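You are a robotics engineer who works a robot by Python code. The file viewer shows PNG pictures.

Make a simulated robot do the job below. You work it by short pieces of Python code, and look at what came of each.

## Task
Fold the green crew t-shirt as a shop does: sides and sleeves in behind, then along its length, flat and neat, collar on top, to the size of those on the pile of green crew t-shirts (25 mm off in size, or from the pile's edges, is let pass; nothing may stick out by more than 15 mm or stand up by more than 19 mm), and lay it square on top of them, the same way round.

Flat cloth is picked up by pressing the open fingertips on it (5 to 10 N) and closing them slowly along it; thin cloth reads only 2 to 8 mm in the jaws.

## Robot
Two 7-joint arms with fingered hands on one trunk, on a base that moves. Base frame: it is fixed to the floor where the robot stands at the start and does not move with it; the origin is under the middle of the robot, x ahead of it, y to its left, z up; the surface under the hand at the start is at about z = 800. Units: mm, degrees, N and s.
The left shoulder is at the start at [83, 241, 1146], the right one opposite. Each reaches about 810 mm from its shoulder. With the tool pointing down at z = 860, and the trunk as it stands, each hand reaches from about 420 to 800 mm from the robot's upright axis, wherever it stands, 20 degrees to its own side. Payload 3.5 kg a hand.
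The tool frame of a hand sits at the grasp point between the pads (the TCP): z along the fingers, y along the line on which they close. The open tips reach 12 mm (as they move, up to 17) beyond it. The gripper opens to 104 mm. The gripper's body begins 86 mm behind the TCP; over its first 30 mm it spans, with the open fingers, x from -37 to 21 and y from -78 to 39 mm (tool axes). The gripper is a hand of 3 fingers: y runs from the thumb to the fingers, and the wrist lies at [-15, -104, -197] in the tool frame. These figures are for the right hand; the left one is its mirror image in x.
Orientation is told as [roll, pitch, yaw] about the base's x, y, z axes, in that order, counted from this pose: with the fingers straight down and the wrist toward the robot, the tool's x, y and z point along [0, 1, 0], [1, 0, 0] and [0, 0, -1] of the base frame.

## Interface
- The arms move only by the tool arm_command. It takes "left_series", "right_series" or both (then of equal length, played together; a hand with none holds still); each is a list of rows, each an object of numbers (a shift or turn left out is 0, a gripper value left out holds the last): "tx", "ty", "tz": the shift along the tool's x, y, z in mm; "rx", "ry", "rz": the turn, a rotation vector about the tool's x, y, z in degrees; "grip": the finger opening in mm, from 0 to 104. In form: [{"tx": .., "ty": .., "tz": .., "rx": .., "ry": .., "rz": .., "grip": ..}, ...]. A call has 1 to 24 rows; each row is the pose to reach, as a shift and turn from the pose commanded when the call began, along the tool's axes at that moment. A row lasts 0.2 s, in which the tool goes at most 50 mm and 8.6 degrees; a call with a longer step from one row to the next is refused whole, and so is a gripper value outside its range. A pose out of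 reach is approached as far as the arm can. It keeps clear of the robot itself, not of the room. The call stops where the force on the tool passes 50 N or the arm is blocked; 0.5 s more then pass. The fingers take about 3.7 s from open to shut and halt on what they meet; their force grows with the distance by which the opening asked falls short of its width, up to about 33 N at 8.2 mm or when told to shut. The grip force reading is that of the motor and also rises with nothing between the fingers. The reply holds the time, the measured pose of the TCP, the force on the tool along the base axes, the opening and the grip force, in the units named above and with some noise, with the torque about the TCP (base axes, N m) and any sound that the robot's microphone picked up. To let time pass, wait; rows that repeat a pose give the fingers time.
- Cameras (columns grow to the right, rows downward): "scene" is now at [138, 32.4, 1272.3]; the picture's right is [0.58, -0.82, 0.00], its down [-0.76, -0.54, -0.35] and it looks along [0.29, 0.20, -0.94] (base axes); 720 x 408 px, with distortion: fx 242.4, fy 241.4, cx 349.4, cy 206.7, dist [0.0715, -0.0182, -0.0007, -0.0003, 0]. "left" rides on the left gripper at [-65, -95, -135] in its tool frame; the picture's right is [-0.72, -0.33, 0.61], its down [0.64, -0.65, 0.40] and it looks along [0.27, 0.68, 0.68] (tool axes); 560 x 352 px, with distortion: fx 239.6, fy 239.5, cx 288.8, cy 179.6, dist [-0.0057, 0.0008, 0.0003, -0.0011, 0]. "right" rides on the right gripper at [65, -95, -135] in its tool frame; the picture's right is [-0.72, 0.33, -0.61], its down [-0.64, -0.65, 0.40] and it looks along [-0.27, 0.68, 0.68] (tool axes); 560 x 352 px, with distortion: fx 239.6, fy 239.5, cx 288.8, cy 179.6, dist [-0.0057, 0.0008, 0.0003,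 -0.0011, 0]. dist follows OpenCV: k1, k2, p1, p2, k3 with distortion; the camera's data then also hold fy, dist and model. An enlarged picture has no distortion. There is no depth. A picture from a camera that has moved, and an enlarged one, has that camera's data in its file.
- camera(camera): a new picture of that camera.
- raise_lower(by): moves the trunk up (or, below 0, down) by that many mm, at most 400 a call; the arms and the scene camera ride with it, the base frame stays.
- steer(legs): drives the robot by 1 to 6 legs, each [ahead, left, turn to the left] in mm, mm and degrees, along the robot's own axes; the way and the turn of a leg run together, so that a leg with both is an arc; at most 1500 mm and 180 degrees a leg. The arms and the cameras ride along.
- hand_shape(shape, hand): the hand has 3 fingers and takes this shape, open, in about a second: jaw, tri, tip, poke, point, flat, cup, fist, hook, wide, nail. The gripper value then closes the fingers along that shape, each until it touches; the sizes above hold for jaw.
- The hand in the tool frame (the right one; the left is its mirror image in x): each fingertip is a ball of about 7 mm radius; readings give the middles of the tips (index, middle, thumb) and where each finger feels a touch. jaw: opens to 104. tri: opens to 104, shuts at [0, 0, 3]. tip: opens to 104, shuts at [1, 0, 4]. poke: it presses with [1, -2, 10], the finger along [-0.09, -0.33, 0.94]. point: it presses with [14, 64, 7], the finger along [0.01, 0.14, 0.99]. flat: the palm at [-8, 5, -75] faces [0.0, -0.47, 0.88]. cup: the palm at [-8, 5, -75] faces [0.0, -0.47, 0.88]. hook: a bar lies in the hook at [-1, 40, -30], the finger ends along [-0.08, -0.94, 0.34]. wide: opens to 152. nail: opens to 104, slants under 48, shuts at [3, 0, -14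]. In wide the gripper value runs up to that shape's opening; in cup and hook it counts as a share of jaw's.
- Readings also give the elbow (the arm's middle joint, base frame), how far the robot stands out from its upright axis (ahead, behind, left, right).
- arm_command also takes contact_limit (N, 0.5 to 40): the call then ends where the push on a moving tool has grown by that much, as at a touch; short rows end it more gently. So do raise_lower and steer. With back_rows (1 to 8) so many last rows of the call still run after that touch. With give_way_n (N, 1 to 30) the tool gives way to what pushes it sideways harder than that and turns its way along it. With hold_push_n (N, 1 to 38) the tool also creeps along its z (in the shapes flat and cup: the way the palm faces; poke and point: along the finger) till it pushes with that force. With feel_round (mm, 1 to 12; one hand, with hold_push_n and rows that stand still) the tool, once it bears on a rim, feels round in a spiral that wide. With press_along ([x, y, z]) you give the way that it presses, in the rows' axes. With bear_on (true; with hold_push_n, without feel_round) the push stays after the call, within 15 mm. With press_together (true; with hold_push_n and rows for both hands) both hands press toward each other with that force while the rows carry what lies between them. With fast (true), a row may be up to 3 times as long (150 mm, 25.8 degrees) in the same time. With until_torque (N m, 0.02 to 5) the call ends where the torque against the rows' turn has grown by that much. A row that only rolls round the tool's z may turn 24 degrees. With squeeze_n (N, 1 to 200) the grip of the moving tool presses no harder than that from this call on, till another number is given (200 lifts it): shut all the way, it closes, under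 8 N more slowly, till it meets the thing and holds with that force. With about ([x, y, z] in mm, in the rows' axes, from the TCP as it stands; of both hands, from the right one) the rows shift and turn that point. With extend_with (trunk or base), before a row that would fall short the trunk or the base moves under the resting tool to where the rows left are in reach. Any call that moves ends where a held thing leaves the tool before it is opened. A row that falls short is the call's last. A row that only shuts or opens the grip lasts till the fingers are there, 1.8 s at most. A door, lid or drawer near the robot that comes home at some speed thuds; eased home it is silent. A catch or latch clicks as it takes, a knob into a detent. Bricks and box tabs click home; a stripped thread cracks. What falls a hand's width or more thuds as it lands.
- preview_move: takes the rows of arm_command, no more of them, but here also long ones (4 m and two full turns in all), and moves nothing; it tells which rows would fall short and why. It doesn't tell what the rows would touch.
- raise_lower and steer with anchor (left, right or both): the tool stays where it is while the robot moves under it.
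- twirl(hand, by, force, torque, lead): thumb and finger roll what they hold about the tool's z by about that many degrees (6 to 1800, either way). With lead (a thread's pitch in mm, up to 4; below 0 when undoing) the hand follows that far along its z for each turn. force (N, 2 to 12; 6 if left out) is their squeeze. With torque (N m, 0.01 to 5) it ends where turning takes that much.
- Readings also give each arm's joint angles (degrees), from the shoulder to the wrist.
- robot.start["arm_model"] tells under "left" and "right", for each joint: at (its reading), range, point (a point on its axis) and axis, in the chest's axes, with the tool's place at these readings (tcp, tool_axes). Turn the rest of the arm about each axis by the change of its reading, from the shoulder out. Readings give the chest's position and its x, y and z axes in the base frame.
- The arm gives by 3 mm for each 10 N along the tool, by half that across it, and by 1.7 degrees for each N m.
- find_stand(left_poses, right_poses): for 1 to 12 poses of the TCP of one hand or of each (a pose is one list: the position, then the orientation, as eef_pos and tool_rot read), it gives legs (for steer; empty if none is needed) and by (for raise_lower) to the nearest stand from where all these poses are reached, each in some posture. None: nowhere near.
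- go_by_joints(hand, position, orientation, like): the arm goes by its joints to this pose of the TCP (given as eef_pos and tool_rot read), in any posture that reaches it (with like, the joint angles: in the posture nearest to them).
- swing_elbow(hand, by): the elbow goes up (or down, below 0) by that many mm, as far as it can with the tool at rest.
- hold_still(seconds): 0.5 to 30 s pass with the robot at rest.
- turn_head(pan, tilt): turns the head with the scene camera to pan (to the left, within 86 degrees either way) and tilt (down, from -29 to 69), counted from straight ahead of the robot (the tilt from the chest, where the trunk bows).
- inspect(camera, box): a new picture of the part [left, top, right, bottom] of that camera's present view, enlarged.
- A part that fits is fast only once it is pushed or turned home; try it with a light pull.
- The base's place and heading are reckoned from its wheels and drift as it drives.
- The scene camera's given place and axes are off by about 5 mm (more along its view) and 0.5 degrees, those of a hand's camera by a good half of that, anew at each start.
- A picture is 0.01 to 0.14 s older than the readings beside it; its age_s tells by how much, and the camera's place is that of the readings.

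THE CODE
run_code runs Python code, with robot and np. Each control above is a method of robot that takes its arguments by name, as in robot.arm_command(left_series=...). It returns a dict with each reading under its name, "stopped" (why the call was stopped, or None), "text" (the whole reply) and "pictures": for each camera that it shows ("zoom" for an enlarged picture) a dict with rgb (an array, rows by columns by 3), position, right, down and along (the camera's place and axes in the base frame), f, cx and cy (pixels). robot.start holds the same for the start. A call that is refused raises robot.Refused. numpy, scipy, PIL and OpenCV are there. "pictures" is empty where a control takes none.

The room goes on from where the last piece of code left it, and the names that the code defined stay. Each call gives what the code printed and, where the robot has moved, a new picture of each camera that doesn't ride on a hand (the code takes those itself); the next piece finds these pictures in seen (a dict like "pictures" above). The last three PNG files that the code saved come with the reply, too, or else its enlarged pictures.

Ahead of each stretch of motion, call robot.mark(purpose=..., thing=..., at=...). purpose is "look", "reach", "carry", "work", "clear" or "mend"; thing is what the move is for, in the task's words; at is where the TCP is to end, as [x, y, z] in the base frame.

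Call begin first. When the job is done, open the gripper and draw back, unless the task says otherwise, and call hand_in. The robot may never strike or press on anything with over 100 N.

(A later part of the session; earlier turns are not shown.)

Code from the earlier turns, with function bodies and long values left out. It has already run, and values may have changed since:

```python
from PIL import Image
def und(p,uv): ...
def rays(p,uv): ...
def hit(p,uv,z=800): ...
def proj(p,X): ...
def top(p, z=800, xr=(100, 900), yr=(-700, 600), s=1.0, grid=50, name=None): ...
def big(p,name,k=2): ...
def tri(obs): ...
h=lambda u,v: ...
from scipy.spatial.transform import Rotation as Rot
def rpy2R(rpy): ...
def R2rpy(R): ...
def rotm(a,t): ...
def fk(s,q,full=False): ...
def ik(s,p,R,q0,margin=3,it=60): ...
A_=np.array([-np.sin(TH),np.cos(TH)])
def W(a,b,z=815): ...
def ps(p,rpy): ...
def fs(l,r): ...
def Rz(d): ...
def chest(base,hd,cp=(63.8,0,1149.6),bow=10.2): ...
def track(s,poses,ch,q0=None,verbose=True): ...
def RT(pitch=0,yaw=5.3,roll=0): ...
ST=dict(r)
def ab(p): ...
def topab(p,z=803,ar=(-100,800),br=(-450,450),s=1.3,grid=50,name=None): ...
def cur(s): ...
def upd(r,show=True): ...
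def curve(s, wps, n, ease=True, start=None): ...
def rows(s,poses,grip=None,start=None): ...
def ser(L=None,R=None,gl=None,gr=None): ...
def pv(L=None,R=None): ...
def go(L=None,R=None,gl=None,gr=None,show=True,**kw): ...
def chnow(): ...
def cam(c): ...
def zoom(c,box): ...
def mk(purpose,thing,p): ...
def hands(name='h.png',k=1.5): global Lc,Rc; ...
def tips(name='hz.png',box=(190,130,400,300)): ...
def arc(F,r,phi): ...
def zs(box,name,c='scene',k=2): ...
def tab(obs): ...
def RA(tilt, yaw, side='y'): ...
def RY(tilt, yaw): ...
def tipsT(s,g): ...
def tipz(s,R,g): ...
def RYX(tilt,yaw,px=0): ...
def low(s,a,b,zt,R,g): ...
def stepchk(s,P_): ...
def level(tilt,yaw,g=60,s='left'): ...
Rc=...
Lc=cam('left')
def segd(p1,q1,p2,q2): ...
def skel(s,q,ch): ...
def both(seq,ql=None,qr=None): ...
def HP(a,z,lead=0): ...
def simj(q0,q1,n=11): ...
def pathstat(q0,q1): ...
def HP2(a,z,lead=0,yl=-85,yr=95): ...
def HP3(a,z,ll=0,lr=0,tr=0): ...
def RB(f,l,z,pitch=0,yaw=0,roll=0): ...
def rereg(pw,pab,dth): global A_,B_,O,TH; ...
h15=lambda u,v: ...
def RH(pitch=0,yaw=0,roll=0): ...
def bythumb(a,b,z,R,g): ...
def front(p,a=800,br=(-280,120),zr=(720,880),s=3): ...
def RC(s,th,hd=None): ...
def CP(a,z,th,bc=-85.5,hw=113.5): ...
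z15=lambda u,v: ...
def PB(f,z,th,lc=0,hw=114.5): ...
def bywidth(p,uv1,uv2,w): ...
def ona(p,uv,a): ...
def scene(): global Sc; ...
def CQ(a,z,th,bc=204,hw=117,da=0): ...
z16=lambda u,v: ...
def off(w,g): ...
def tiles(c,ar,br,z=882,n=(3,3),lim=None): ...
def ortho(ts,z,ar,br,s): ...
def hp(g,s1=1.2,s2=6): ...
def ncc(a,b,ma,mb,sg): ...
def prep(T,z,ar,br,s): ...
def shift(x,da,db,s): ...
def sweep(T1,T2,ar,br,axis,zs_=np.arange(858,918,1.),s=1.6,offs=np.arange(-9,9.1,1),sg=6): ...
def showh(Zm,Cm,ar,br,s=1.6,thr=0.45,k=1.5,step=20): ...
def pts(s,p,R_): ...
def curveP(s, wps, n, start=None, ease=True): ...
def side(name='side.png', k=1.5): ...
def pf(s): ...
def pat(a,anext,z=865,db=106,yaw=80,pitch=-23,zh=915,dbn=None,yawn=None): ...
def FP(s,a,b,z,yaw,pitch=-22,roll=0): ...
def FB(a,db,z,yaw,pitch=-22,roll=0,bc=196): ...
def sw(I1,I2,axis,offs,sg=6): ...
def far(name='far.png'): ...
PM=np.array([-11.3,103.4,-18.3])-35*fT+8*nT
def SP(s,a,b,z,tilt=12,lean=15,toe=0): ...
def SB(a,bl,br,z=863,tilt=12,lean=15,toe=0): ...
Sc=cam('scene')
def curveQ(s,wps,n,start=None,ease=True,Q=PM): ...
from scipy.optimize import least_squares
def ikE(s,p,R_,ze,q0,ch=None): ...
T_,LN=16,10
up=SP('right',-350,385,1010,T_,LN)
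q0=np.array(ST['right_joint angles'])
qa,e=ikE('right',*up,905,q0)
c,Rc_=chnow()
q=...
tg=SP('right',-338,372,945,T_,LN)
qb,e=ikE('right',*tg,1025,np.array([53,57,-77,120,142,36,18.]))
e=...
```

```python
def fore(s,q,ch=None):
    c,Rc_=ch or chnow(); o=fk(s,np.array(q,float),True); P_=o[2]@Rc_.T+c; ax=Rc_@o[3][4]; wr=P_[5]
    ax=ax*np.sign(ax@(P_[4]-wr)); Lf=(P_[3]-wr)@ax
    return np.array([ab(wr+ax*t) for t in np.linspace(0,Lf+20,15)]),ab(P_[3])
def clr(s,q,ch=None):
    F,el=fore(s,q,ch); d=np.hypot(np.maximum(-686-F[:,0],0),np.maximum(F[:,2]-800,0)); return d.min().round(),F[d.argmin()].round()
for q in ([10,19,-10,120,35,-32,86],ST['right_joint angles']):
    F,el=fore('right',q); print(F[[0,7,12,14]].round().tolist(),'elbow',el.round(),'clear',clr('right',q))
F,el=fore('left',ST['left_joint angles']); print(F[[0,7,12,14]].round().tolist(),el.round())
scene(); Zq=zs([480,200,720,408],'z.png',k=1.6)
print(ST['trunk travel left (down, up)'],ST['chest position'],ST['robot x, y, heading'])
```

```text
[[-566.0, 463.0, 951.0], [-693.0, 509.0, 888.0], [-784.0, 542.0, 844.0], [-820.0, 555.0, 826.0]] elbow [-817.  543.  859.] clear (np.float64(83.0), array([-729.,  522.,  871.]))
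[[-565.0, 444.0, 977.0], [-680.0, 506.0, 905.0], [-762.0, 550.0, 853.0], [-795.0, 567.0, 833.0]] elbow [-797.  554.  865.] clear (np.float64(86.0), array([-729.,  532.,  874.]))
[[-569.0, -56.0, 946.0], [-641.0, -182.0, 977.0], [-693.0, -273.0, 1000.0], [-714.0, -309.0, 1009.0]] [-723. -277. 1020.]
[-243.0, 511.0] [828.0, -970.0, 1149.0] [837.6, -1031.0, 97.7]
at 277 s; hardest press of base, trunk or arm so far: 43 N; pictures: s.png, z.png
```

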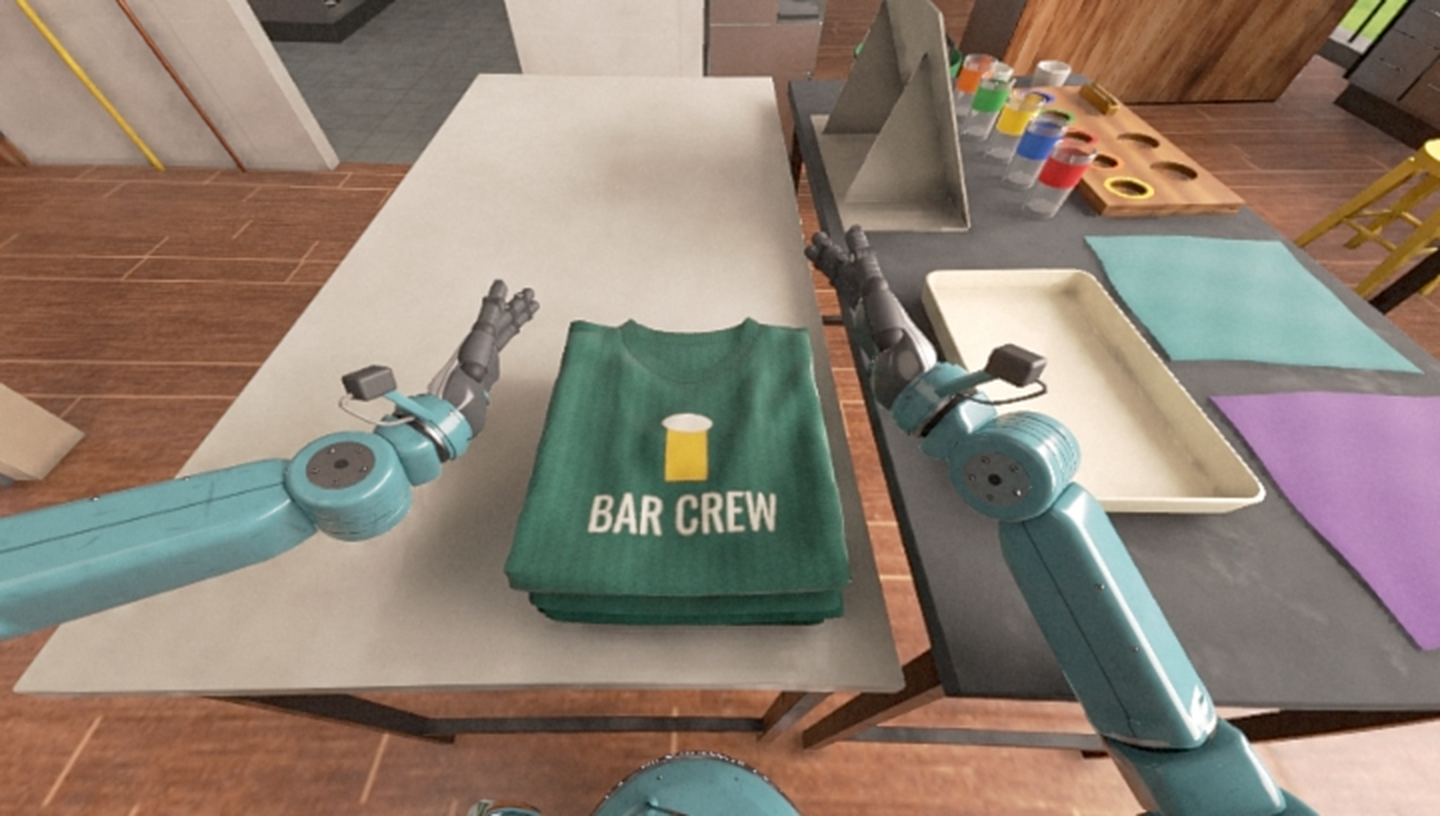

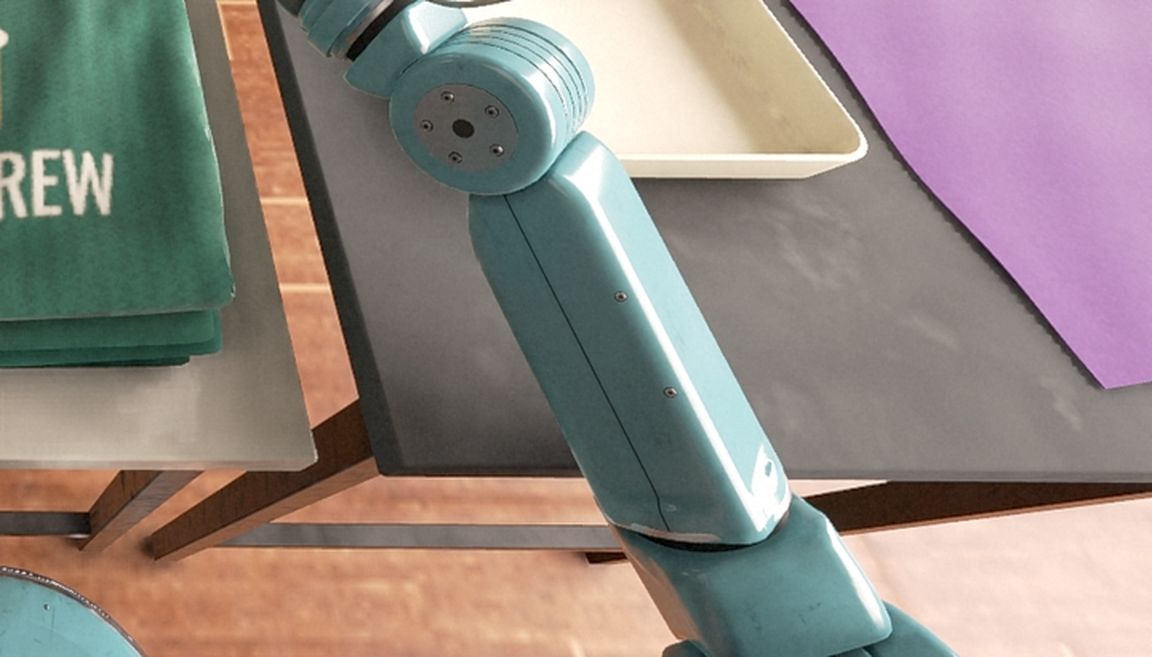

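```python
mk('mend','green crew t-shirt',cur('right')[0]-np.r_[A_,0]*80+[0,0,100])
r=robot.steer(legs=[[-80,0,0]]); upd(r,False); print(r.get('stopped'),[l for l in r['text'].split('\n') if 'leant' in l or 'short' in l])
r=robot.raise_lower(by=100); upd(r)
print('elbows',ab(ST['right_elbow']).round(),ab(ST['left_elbow']).round(),'chest',ab(ST['chest position']).round(),ST['chest axes'])
for s in('left','right'): print([ab(x).round().tolist() for x in skel(s,np.array(ST[s+'_joint angles']),chnow())])
scene()
```

```text
None []
t 280.0 stopped None
  left ab [-466.5   77.7 1039.7] rot [-90.3, 11.3, 123.2] F [2.0, -0.2, -4.5] w 0.0 gf 0.2 q [ 45.  55. -68. 113. 144.  26.  16.]
  right ab [-489.9  284.2 1109.2] rot [97.3, 3.8, 83.0] F [0.5, -0.3, 2.0] w 0.0 gf 0.1 q [ 14.  19. -15. 117.  53. -28.  72.]
  # hardest press of base, trunk or arm so far: 43 N
  # stops so far: 2
elbows [-882.  541.  966.] [-825. -263. 1102.] chest [-973.  210. 1249.] [[-0.1392, 0.9856, -0.0959], [-0.9902, -0.1398, 0.0], [-0.0134, 0.095, 0.9954]]
[[-955.0, -30.0, 1247.0], [-825.0, -263.0, 1102.0], [-647.0, -55.0, 1045.0], [-466.0, 78.0, 1040.0], [-597.0, -10.0, 1121.0]]
[[-952.0, 451.0, 1247.0], [-881.0, 540.0, 966.0], [-643.0, 444.0, 1076.0], [-490.0, 284.0, 1110.0], [-615.0, 398.0, 1163.0]]
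at 280 s; hardest press of base, trunk or arm so far: 43 N; pictures: scene, s.png
```

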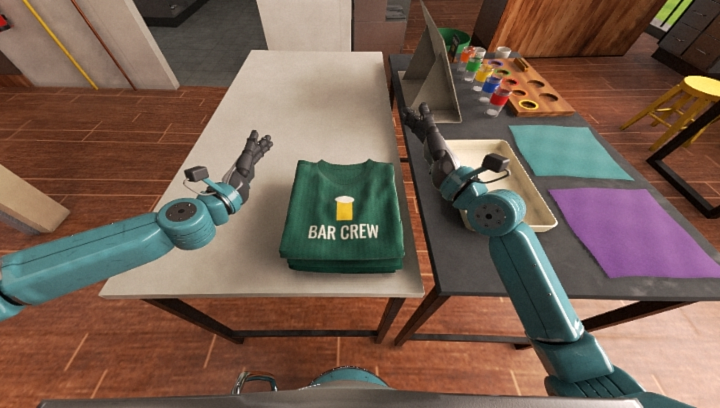

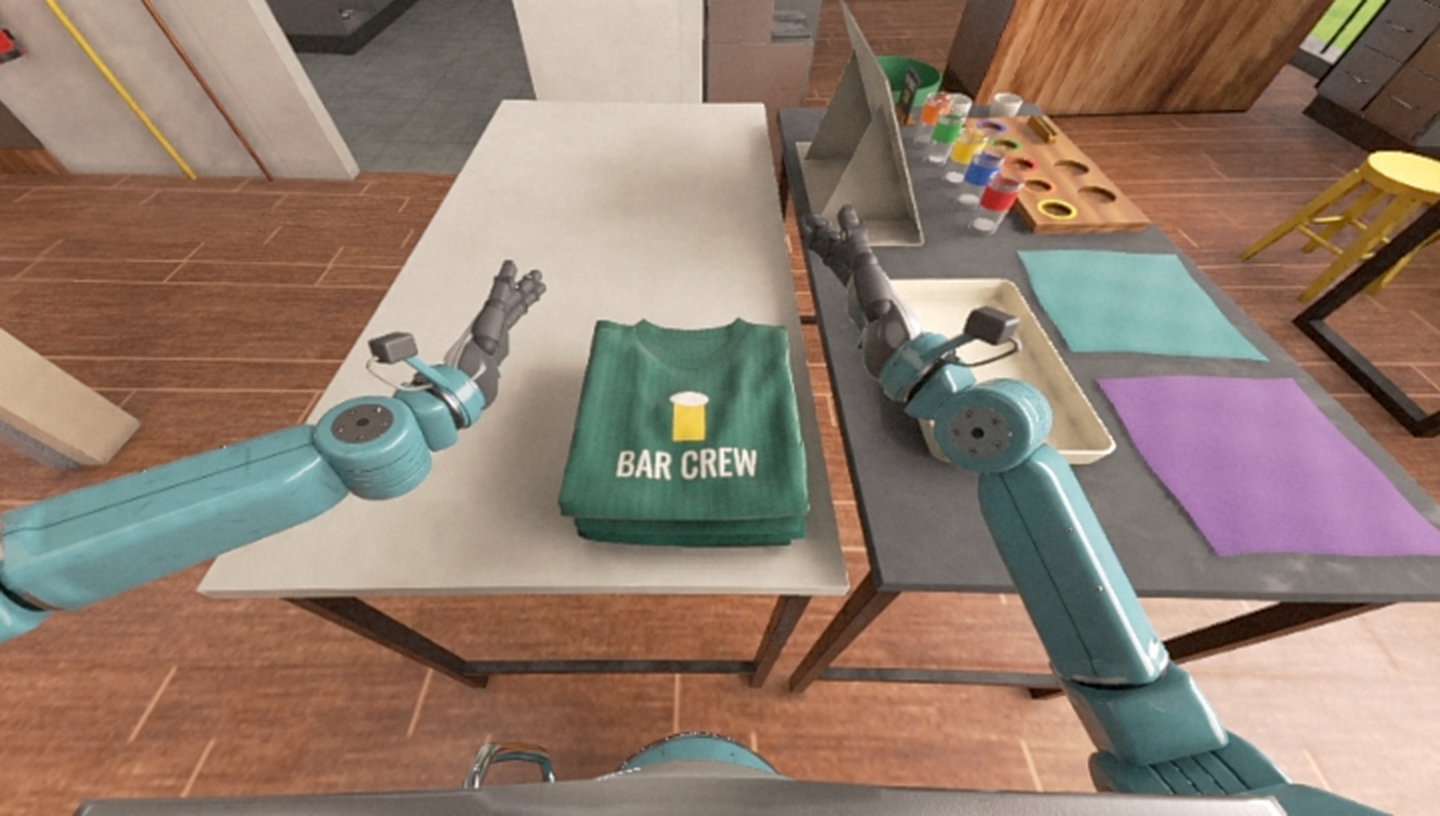

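```python
T_,LN=15,10
P=hit(Sc,[h(198,591),h(848,587),h(764,103),h(503,100)],800); print('table',ab(P).round().tolist())
for name,a_,br_ in (('far',-332,364),('far',-332,340),('mid',-415,364),('near',-500,364),('near',-500,340)):
    pose=SP('right',a_,br_,863,T_,LN); q=np.array(ST['right_joint angles']); out=[]
    for ze in (900,990,1030):
        q,e=ikE('right',*pose,ze,q); F,el=fore('right',q); out.append('e%.0f %s elb %.0f clr %.0f'%(e,q.round().astype(int).tolist(),el[2],clr('right',q)[0]))
    print(name,' | '.join(out))
wa=SB(-345,28,374,935,T_,LN); wb=SB(-332,35,365,863,T_,LN)
L=curveQ('left',[wa[0],wb[0]],12);R=curveQ('right',[wa[1],wb[1]],12)
print(stepchk('left',L),stepchk('right',R))
for i in (3,6,9,11): print(pts('left',*L[i]).round().astype(int).tolist(),'\n   ',pts('right',*R[i]).round().astype(int).tolist())
both([(chnow(),L[i],R[i]) for i in (3,6,9,11)]); o=robot.preview_move(**ser(L,R)); print(o['text']); print({k:v for k,v in o.items() if k!='text' and k!='pictures'})
```

```text
table [[-678.0, -371.0, 800.0], [-677.0, 387.0, 800.0], [753.0, 392.0, 800.0], [753.0, -374.0, 800.0]]
far e3 [22, -1, -3, 67, 79, -21, 24] elb 966 clr 109 | e0 [28, -20, 32, 66, 60, -42, 8] elb 990 clr 108 | e2 [31, -23, 40, 65, 56, -46, 4] elb 1000 clr 107
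far e3 [23, -2, -6, 67, 77, -18, 25] elb 967 clr 109 | e0 [27, -21, 28, 65, 61, -38, 8] elb 990 clr 108 | e2 [29, -23, 33, 64, 59, -41, 5] elb 997 clr 107
mid e0 [6, 0, -4, 88, 69, -22, 34] elb 945 clr 108 | e0 [10, -23, 24, 88, 60, -45, 15] elb 968 clr 108 | e1 [11, -23, 24, 87, 60, -46, 15] elb 968 clr 108
near e1 [-10, 1, -5, 103, 70, -21, 34] elb 948 clr 116 | e1 [-2, 26, -30, 104, -47, -9, 172] elb 970 clr 119 | e4 [-1, 29, -32, 105, -44, -11, 172] elb 975 clr 123
near e1 [-9, 3, -11, 102, 62, -15, 42] elb 948 clr 116 | e2 [0, 24, -33, 103, -48, -12, 172] elb 965 clr 119 | e4 [1, 27, -35, 104, -46, -14, 172] elb 970 clr 124
(np.float64(17.986487889927933), np.float64(1.3186098153168437)) (np.float64(26.274824620625484), np.float64(2.8571792902631814))
[[-346, 12, 999], [-340, 17, 975], [-384, 7, 1036], [-452, 11, 1002], [-550, -7, 1096], [-604, -48, 1020]] 
    [[-360, 367, 1058], [-352, 361, 1034], [-400, 378, 1090], [-465, 380, 1049], [-570, 412, 1131], [-610, 455, 1048]]
[[-316, 13, 952], [-312, 19, 928], [-352, 8, 990], [-422, 16, 960], [-516, -3, 1058], [-575, -39, 983]] 
    [[-326, 385, 986], [-320, 379, 961], [-363, 392, 1022], [-432, 387, 988], [-530, 410, 1082], [-583, 448, 1004]]
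[[-304, 17, 902], [-299, 23, 877], [-340, 12, 940], [-409, 20, 910], [-504, 2, 1008], [-562, -34, 933]] 
    [[-307, 386, 912], [-303, 381, 888], [-343, 392, 950], [-413, 383, 920], [-507, 402, 1019], [-566, 438, 944]]
[[-302, 20, 877], [-297, 26, 852], [-338, 15, 914], [-408, 23, 885], [-502, 5, 983], [-560, -31, 908]] 
    [[-302, 380, 877], [-297, 374, 852], [-338, 385, 914], [-408, 377, 885], [-502, 395, 983], [-560, 431, 908]]
[-420.   79. 1012.] L 0 [ 46  47 -67 100 143  22  18] R 0 [ 17  17 -13 106  52 -27  72] gap 237 elb [-803. -235. 1083.] [-867.  532.  968.]
[-387.   82.  971.] L 0 [ 43  39 -62  87 137  16  23] R 0 [ 19  13 -13  93  49 -24  72] gap 240 elb [-793. -200. 1055.] [-854.  509.  966.]
[-374.   86.  921.] L 0 [ 32  25 -42  73 115   2  27] R 0 [ 24  14 -22  77  58 -12  65] gap 231 elb [-811. -142. 1005.] [-834.  512.  974.]
[-373.   89.  896.] L 0 [ 26  14 -24  65 108 -10  16] R 0 [ 33  22 -46  66  72   6  69] gap 222 elb [-825.  -91.  980.] [-800.  543. 1001.]
every row is in reach
left fingertips at the last pose, as now bent (base frame): [[571.0, -436.0, 878.0], [568.0, -431.0, 853.0], [564.0, -473.0, 916.0]]
right fingertips at the last pose, as now bent (base frame): [[916.0, -390.0, 878.0], [915.0, -383.0, 853.0], [931.0, -423.0, 917.0]]
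{'stopped': None, 'every row is in reach': '', 'left fingertips at the last pose, as now bent (base frame)': [[571.0, -436.0, 878.0], [568.0, -431.0, 853.0], [564.0, -473.0, 916.0]], 'right fingertips at the last pose, as now bent (base frame)': [[916.0, -390.0, 878.0], [915.0, -383.0, 853.0], [931.0, -423.0, 917.0]]}
at 280 s; hardest press of base, trunk or arm so far: 43 N; pictures: scene
```

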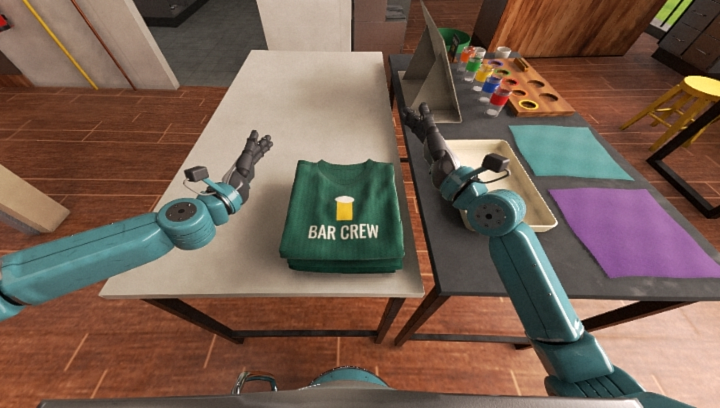

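```python
mk('reach','green crew t-shirt',(wb[0][0]+wb[1][0])/2)
L=curveQ('left',[wa[0],wb[0]],14);R=curveQ('right',[wa[1],wb[1]],14)
r=go(L[:10],R[:10],show=False); print(r.get('stopped'),ab(ST['right_elbow']).round(),ab(ST['left_elbow']).round(),clr('right',ST['right_joint angles']),clr('left',ST['left_joint angles']))
if not r.get('stopped') and min(ST['right_elbow'][2],ST['left_elbow'][2])>945:
    r=go(L[10:],R[10:])
    print(ab(ST['right_elbow']).round(),ab(ST['left_elbow']).round(),clr('right',ST['right_joint angles']),clr('left',ST['left_joint angles']))
hands(); Z=zs([210,120,490,310],'z.png',k=1.8)
Image.fromarray(np.hstack([topab(Lc,864,(-500,-260),(10,150),3.2,grid=20),topab(Rc,864,(-500,-260),(250,390),3.2,grid=20)])).save('t.png')
```

```text
None [-845.  505.  969.] [-800. -173. 1030.] (np.float64(161.0), array([-716.,  479.,  959.])) (np.float64(157.0), array([-567.,  -37.,  957.]))
t 284.0 stopped None
  left ab [-373.6   89.4  894.9] rot [-91.5, 18.0, 126.9] F [1.9, -1.1, -4.2] w 0.0 gf 0.1 q [ 26.  14. -24.  65. 110. -10.  14.]
  right ab [-372.1  311.7  895.8] rot [91.6, 18.0, 68.5] F [-0.1, -0.3, 1.5] w 0.0 gf 0.0 q [ 33.  21. -45.  66.  67.   6.  75.]
  # left joints allow a turn about the tool's z of: [0.0, 0.0]
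  # right joints allow a turn about the tool's z of: [100.0, -40.0]
  # hardest press of base, trunk or arm so far: 43 N
  # stops so far: 2
[-801.  541. 1001.] [-825.  -91.  981.] (np.float64(109.0), array([-560.,  432.,  909.])) (np.float64(108.0), array([-562.,  -31.,  908.]))
at 284 s; hardest press of base, trunk or arm so far: 43 N; pictures: scene, h.png, z.png, t.png
```

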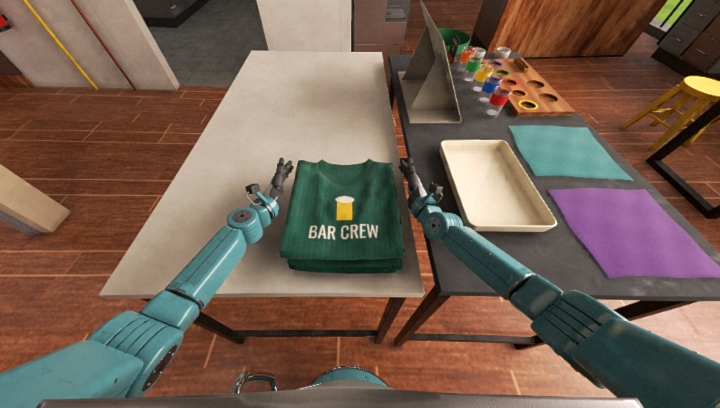

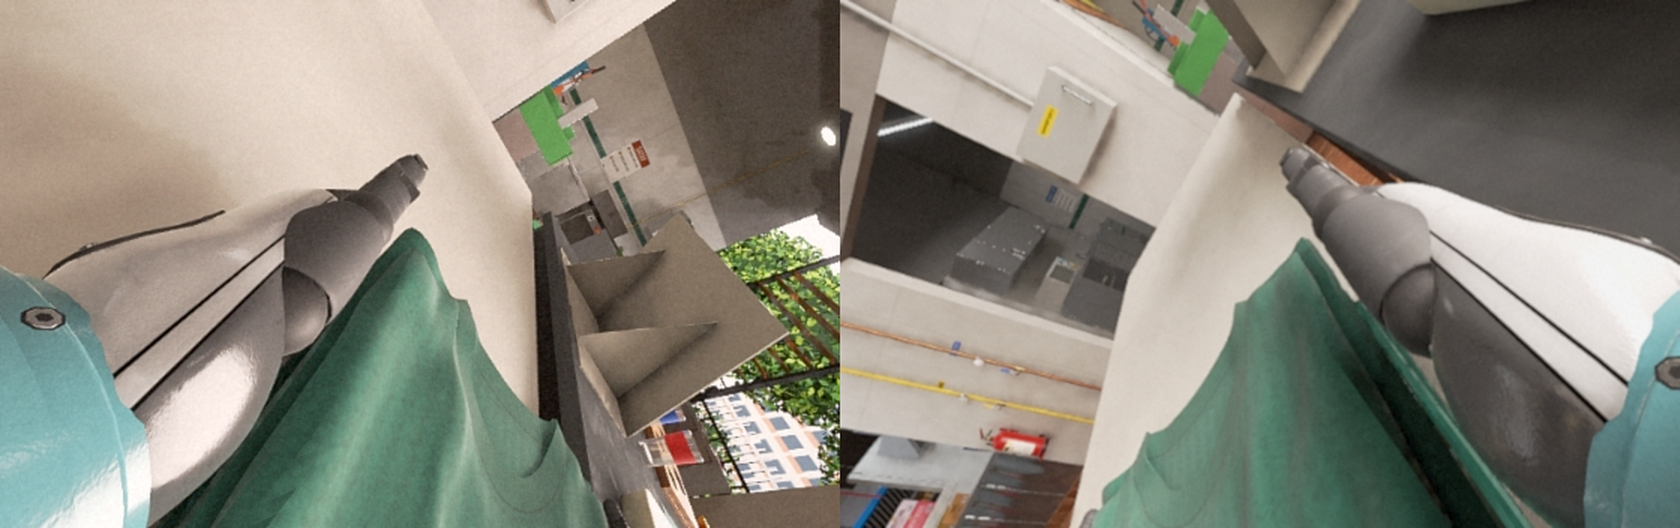

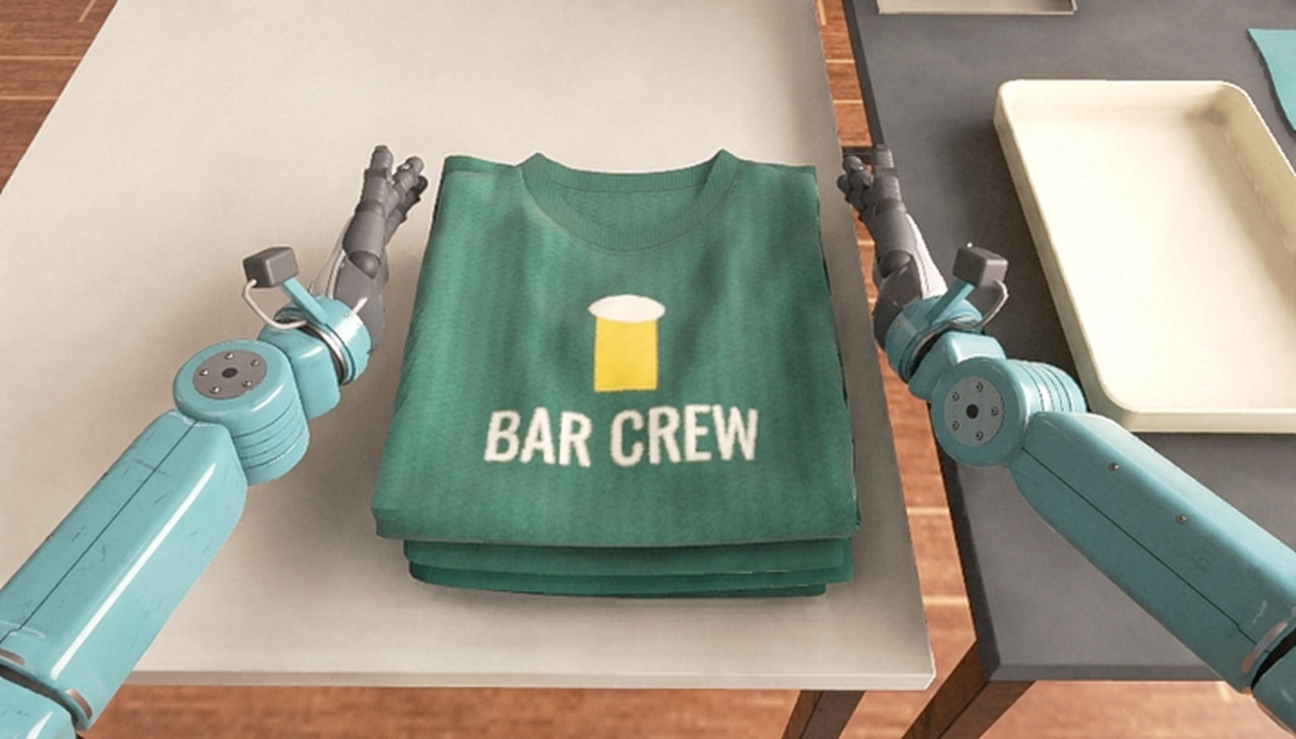

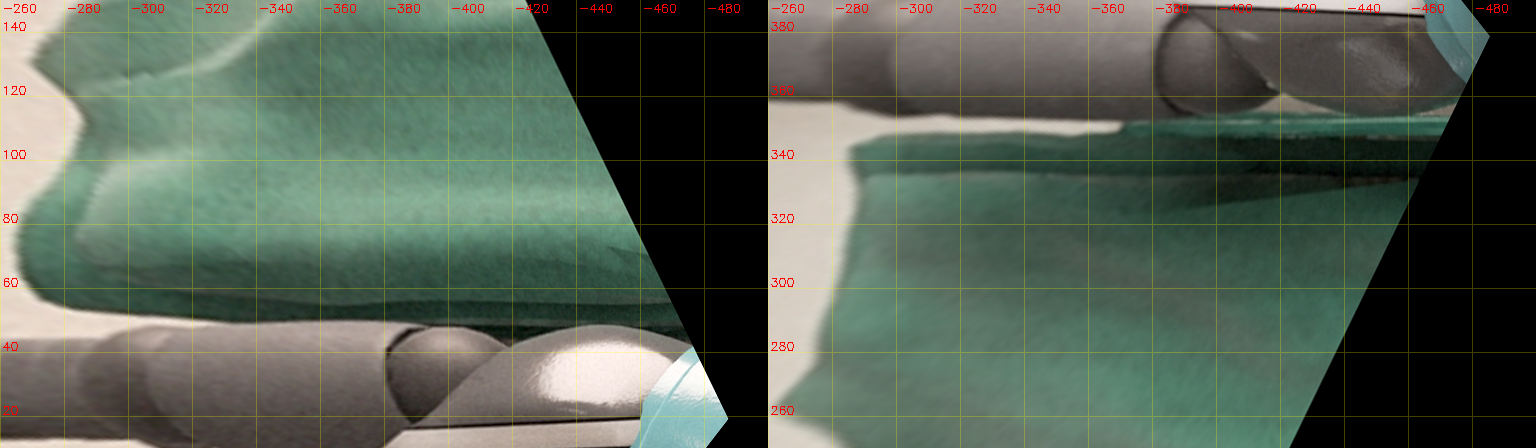

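```python
ws=SB(-332,61,338,863,T_,LN)
mk('work','green crew t-shirt',(ws[0][0]+ws[1][0])/2)
r=go(curveQ('left',[ws[0]],6,ease=False),curveQ('right',[ws[1]],6,ease=False),contact_limit=4)
def pm(s):
    p,R_=cur(s); return ab(p+R_@(PM*np.array([-1 if s=='left' else 1,1,1]))).round(1)
print(pm('left'),pm('right'))
hands(); Z=zs([210,120,490,310],'z.png',k=1.8)
```

```text
t 285.6 stopped None
  left ab [-372.1  114.2  896.2] rot [-91.5, 17.9, 126.9] F [1.7, -0.3, -4.8] w 0.0 gf 0.1 q [ 28.  12. -27.  65. 109.  -6.  16.]
  right ab [-372.1  283.3  895.9] rot [91.6, 18.0, 68.5] F [0.4, -0.1, 0.9] w 0.0 gf 0.1 q [ 31.  15. -38.  65.  65.   3.  68.]
  # left joints allow a turn about the tool's z of: [0.0, 0.0]
  # right joints allow a turn about the tool's z of: [100.0, -40.0]
  # hardest press of base, trunk or arm so far: 43 N
  # stops so far: 2
[-331.6   60.2  863.6] [-331.7  337.3  863.2]
at 286 s; hardest press of base, trunk or arm so far: 43 N; pictures: scene, h.png, z.png
```

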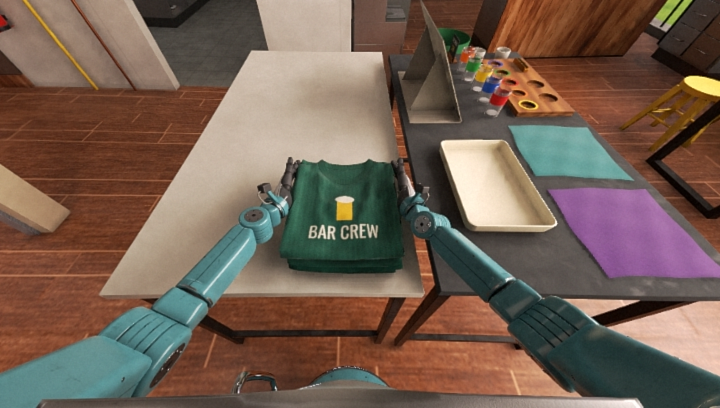

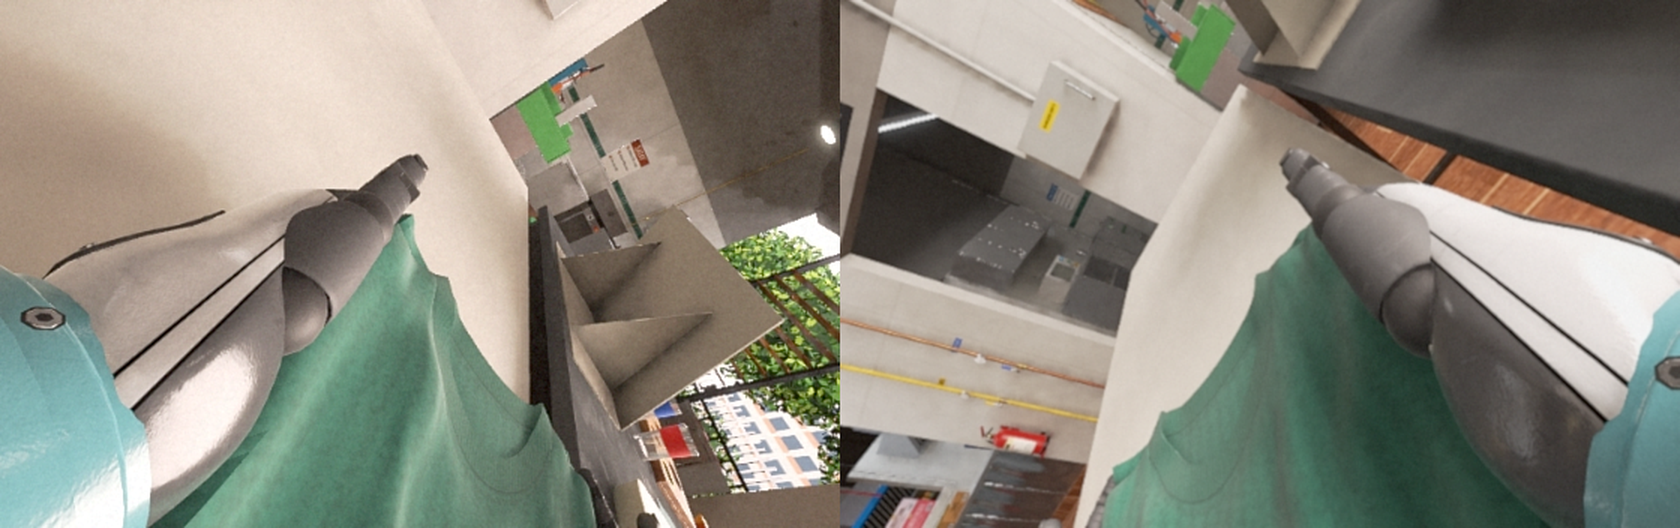

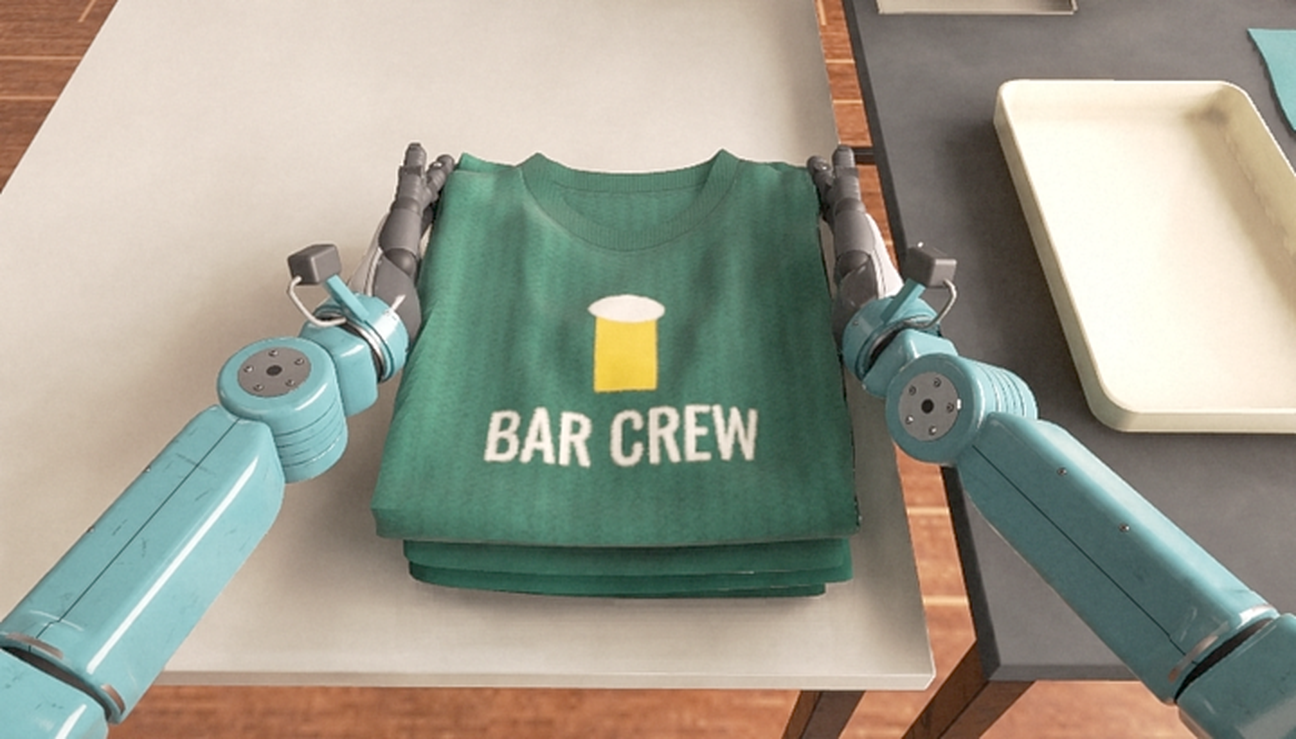

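```python
L0_,R0c=Lc,Rc
w1=SB(-336,38,362,863,T_,LN); w2=SB(-408,33,366,863,T_,LN)
mk('work','green crew t-shirt',(w2[0][0]+w2[1][0])/2)
r=go(curveQ('left',[w1[0],w2[0]],8),curveQ('right',[w1[1],w2[1]],8))
print(ab(ST['right_elbow']).round(),ab(ST['left_elbow']).round(),clr('right',ST['right_joint angles']),clr('left',ST['left_joint angles']))
hands(); Z=zs([210,120,490,310],'z.png',k=1.8)
Image.fromarray(np.hstack([topab(Lc,864,(-560,-260),(10,150),2.6,grid=20),topab(Rc,864,(-560,-260),(250,390),2.6,grid=20)])).save('t.png')
```

```text
t 288.0 stopped None
  left ab [-449.2   87.7  895.1] rot [-91.5, 18.0, 126.9] F [2.1, -0.3, -4.4] w 0.0 gf 0.0 q [ 17.  28. -37.  86. 111.   5.  25.]
  right ab [-449.3  312.5  894.7] rot [91.4, 17.3, 68.5] F [0.0, -0.2, 1.4] w 0.0 gf 0.0 q [ 11.  16. -23.  86.  58.  -6.  63.]
  # left joints allow a turn about the tool's z of: [0.0, -130.0]
  # right joints allow a turn about the tool's z of: [140.0, -70.0]
  # hardest press of base, trunk or arm so far: 43 N
  # stops so far: 2
[-897.  523.  959.] [-877. -155.  983.] (np.float64(107.0), array([-638.,  433.,  907.])) (np.float64(108.0), array([-637.,  -32.,  908.]))
at 288 s; hardest press of base, trunk or arm so far: 43 N; pictures: scene, h.png, z.png, t.png
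```

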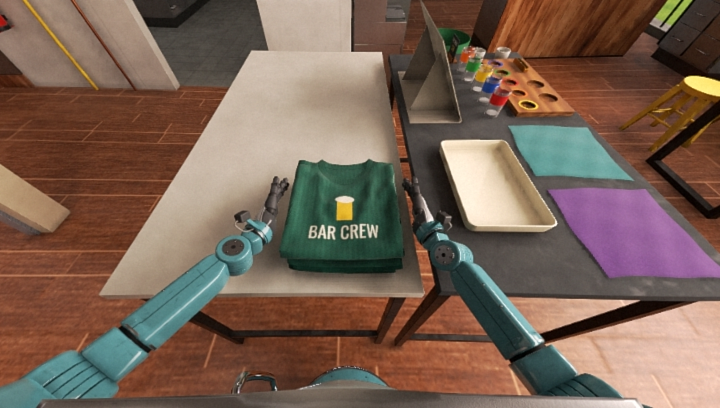

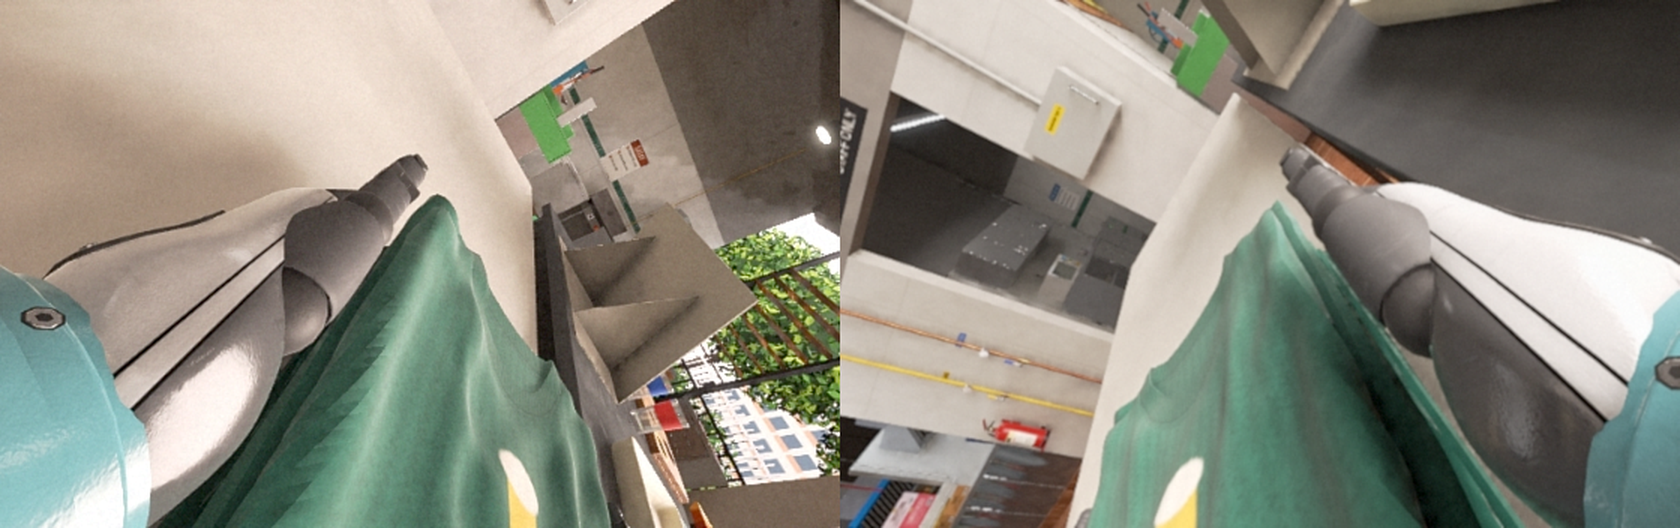

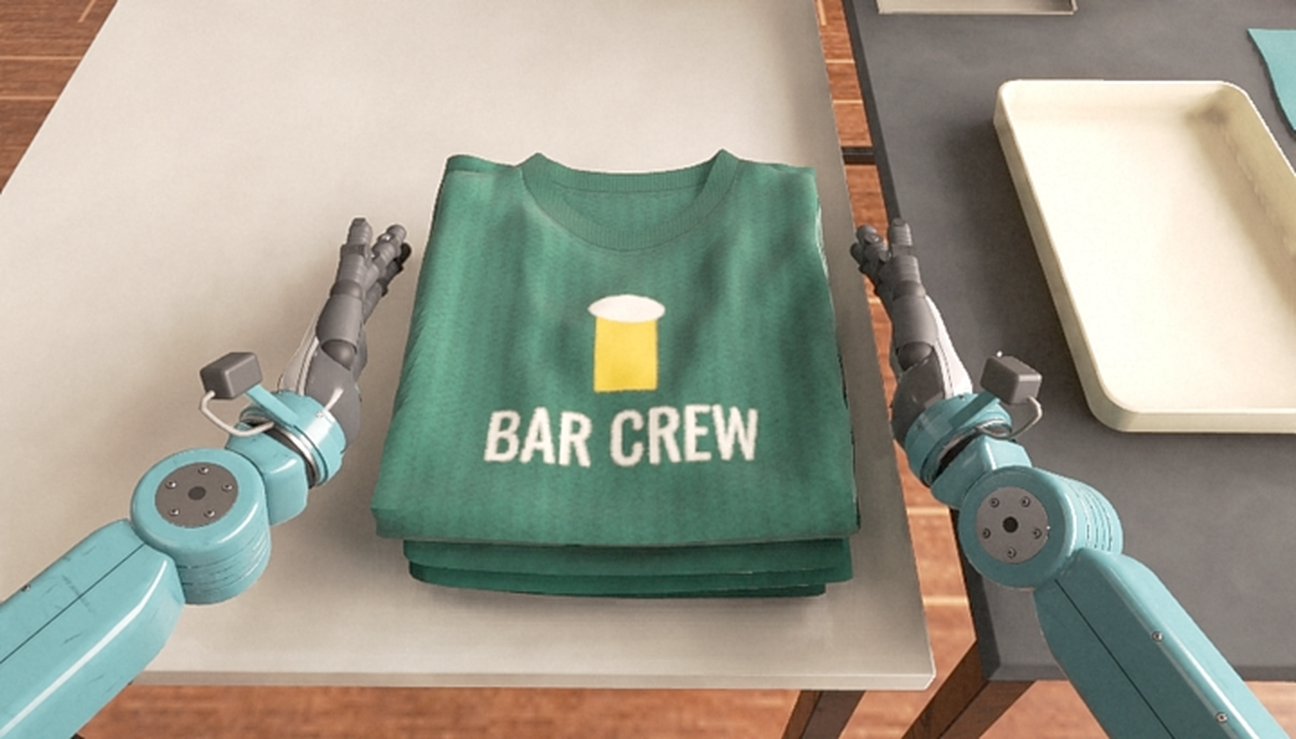

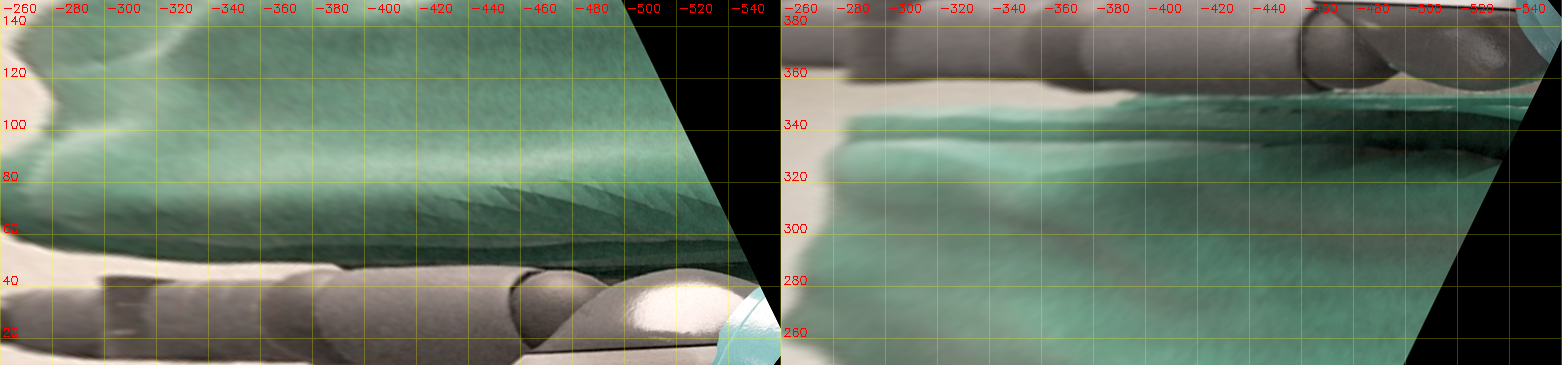

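```python
w1=SB(-408,52,346,861,T_,LN); ws=SB(-408,70,329,861,T_,LN)
mk('work','green crew t-shirt',(ws[0][0]+ws[1][0])/2)
r=go(curveQ('left',[w1[0]],3),curveQ('right',[w1[1]],3),show=False); print(ST['left_contact_force'],ST['right_contact_force'])
r=go(curveQ('left',[ws[0]],10,ease=False),curveQ('right',[ws[1]],10,ease=False),contact_limit=4)
print(pm('left'),pm('right'))
for s in('left','right'):
    p,R_=cur(s); print(ab(p+np.array(ST[s+'_fingertips'])@R_.T).round(1).tolist())
print([l for l in r['text'].split('\n') if 'touch' in l])
hands(); Z=zs([210,120,490,310],'z.png',k=1.8)
```

```text
[2.0, -0.6, -4.0] [0.6, 0.2, 0.6]
t 291.8 stopped stopped in row 10 (left hand): the force on the tool changed by as much as was asked; the commanded pose now lies on the row's line, as far along as the tool got
  left ab [-446.9  118.4  893.1] rot [-91.3, 17.7, 127.7] F [-1.4, -1.1, -3.8] w 0.0 gf 0.0 q [ 20.  26. -44.  85. 115.  12.  22.]
  right ab [-448.3  279.3  892.1] rot [91.1, 17.9, 67.5] F [3.9, -0.2, -0.1] w 0.0 gf 0.1 q [ 10.   7. -18.  85.  51.  -9.  61.]
  # left_touch: [-, [11.6, 105.3, -16.8], -]
  # left joints allow a turn about the tool's z of: [0.0, 0.0]
  # right joints allow a turn about the tool's z of: [20.0, -70.0]
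  # hardest press of base, trunk or arm so far: 43 N
  # stops so far: 2
  # stopped in row 10 (left hand): the force on the tool changed by as much as was asked; the commanded pose now lies on the row's line, as far along as the tool got
[-407.1   63.7  860.8] [-408.7  334.2  859.7]
[[-377.1, 55.2, 874.7], [-371.5, 51.3, 849.9], [-413.5, 43.5, 912.7]]
[[-379.2, 343.9, 872.3], [-374.1, 346.4, 848.5], [-414.5, 354.0, 912.5]]
['left_touch: [-, [11.6, 105.3, -16.8], -]']
at 292 s; hardest press of base, trunk or arm so far: 43 N; pictures: scene, h.png, z.png
```

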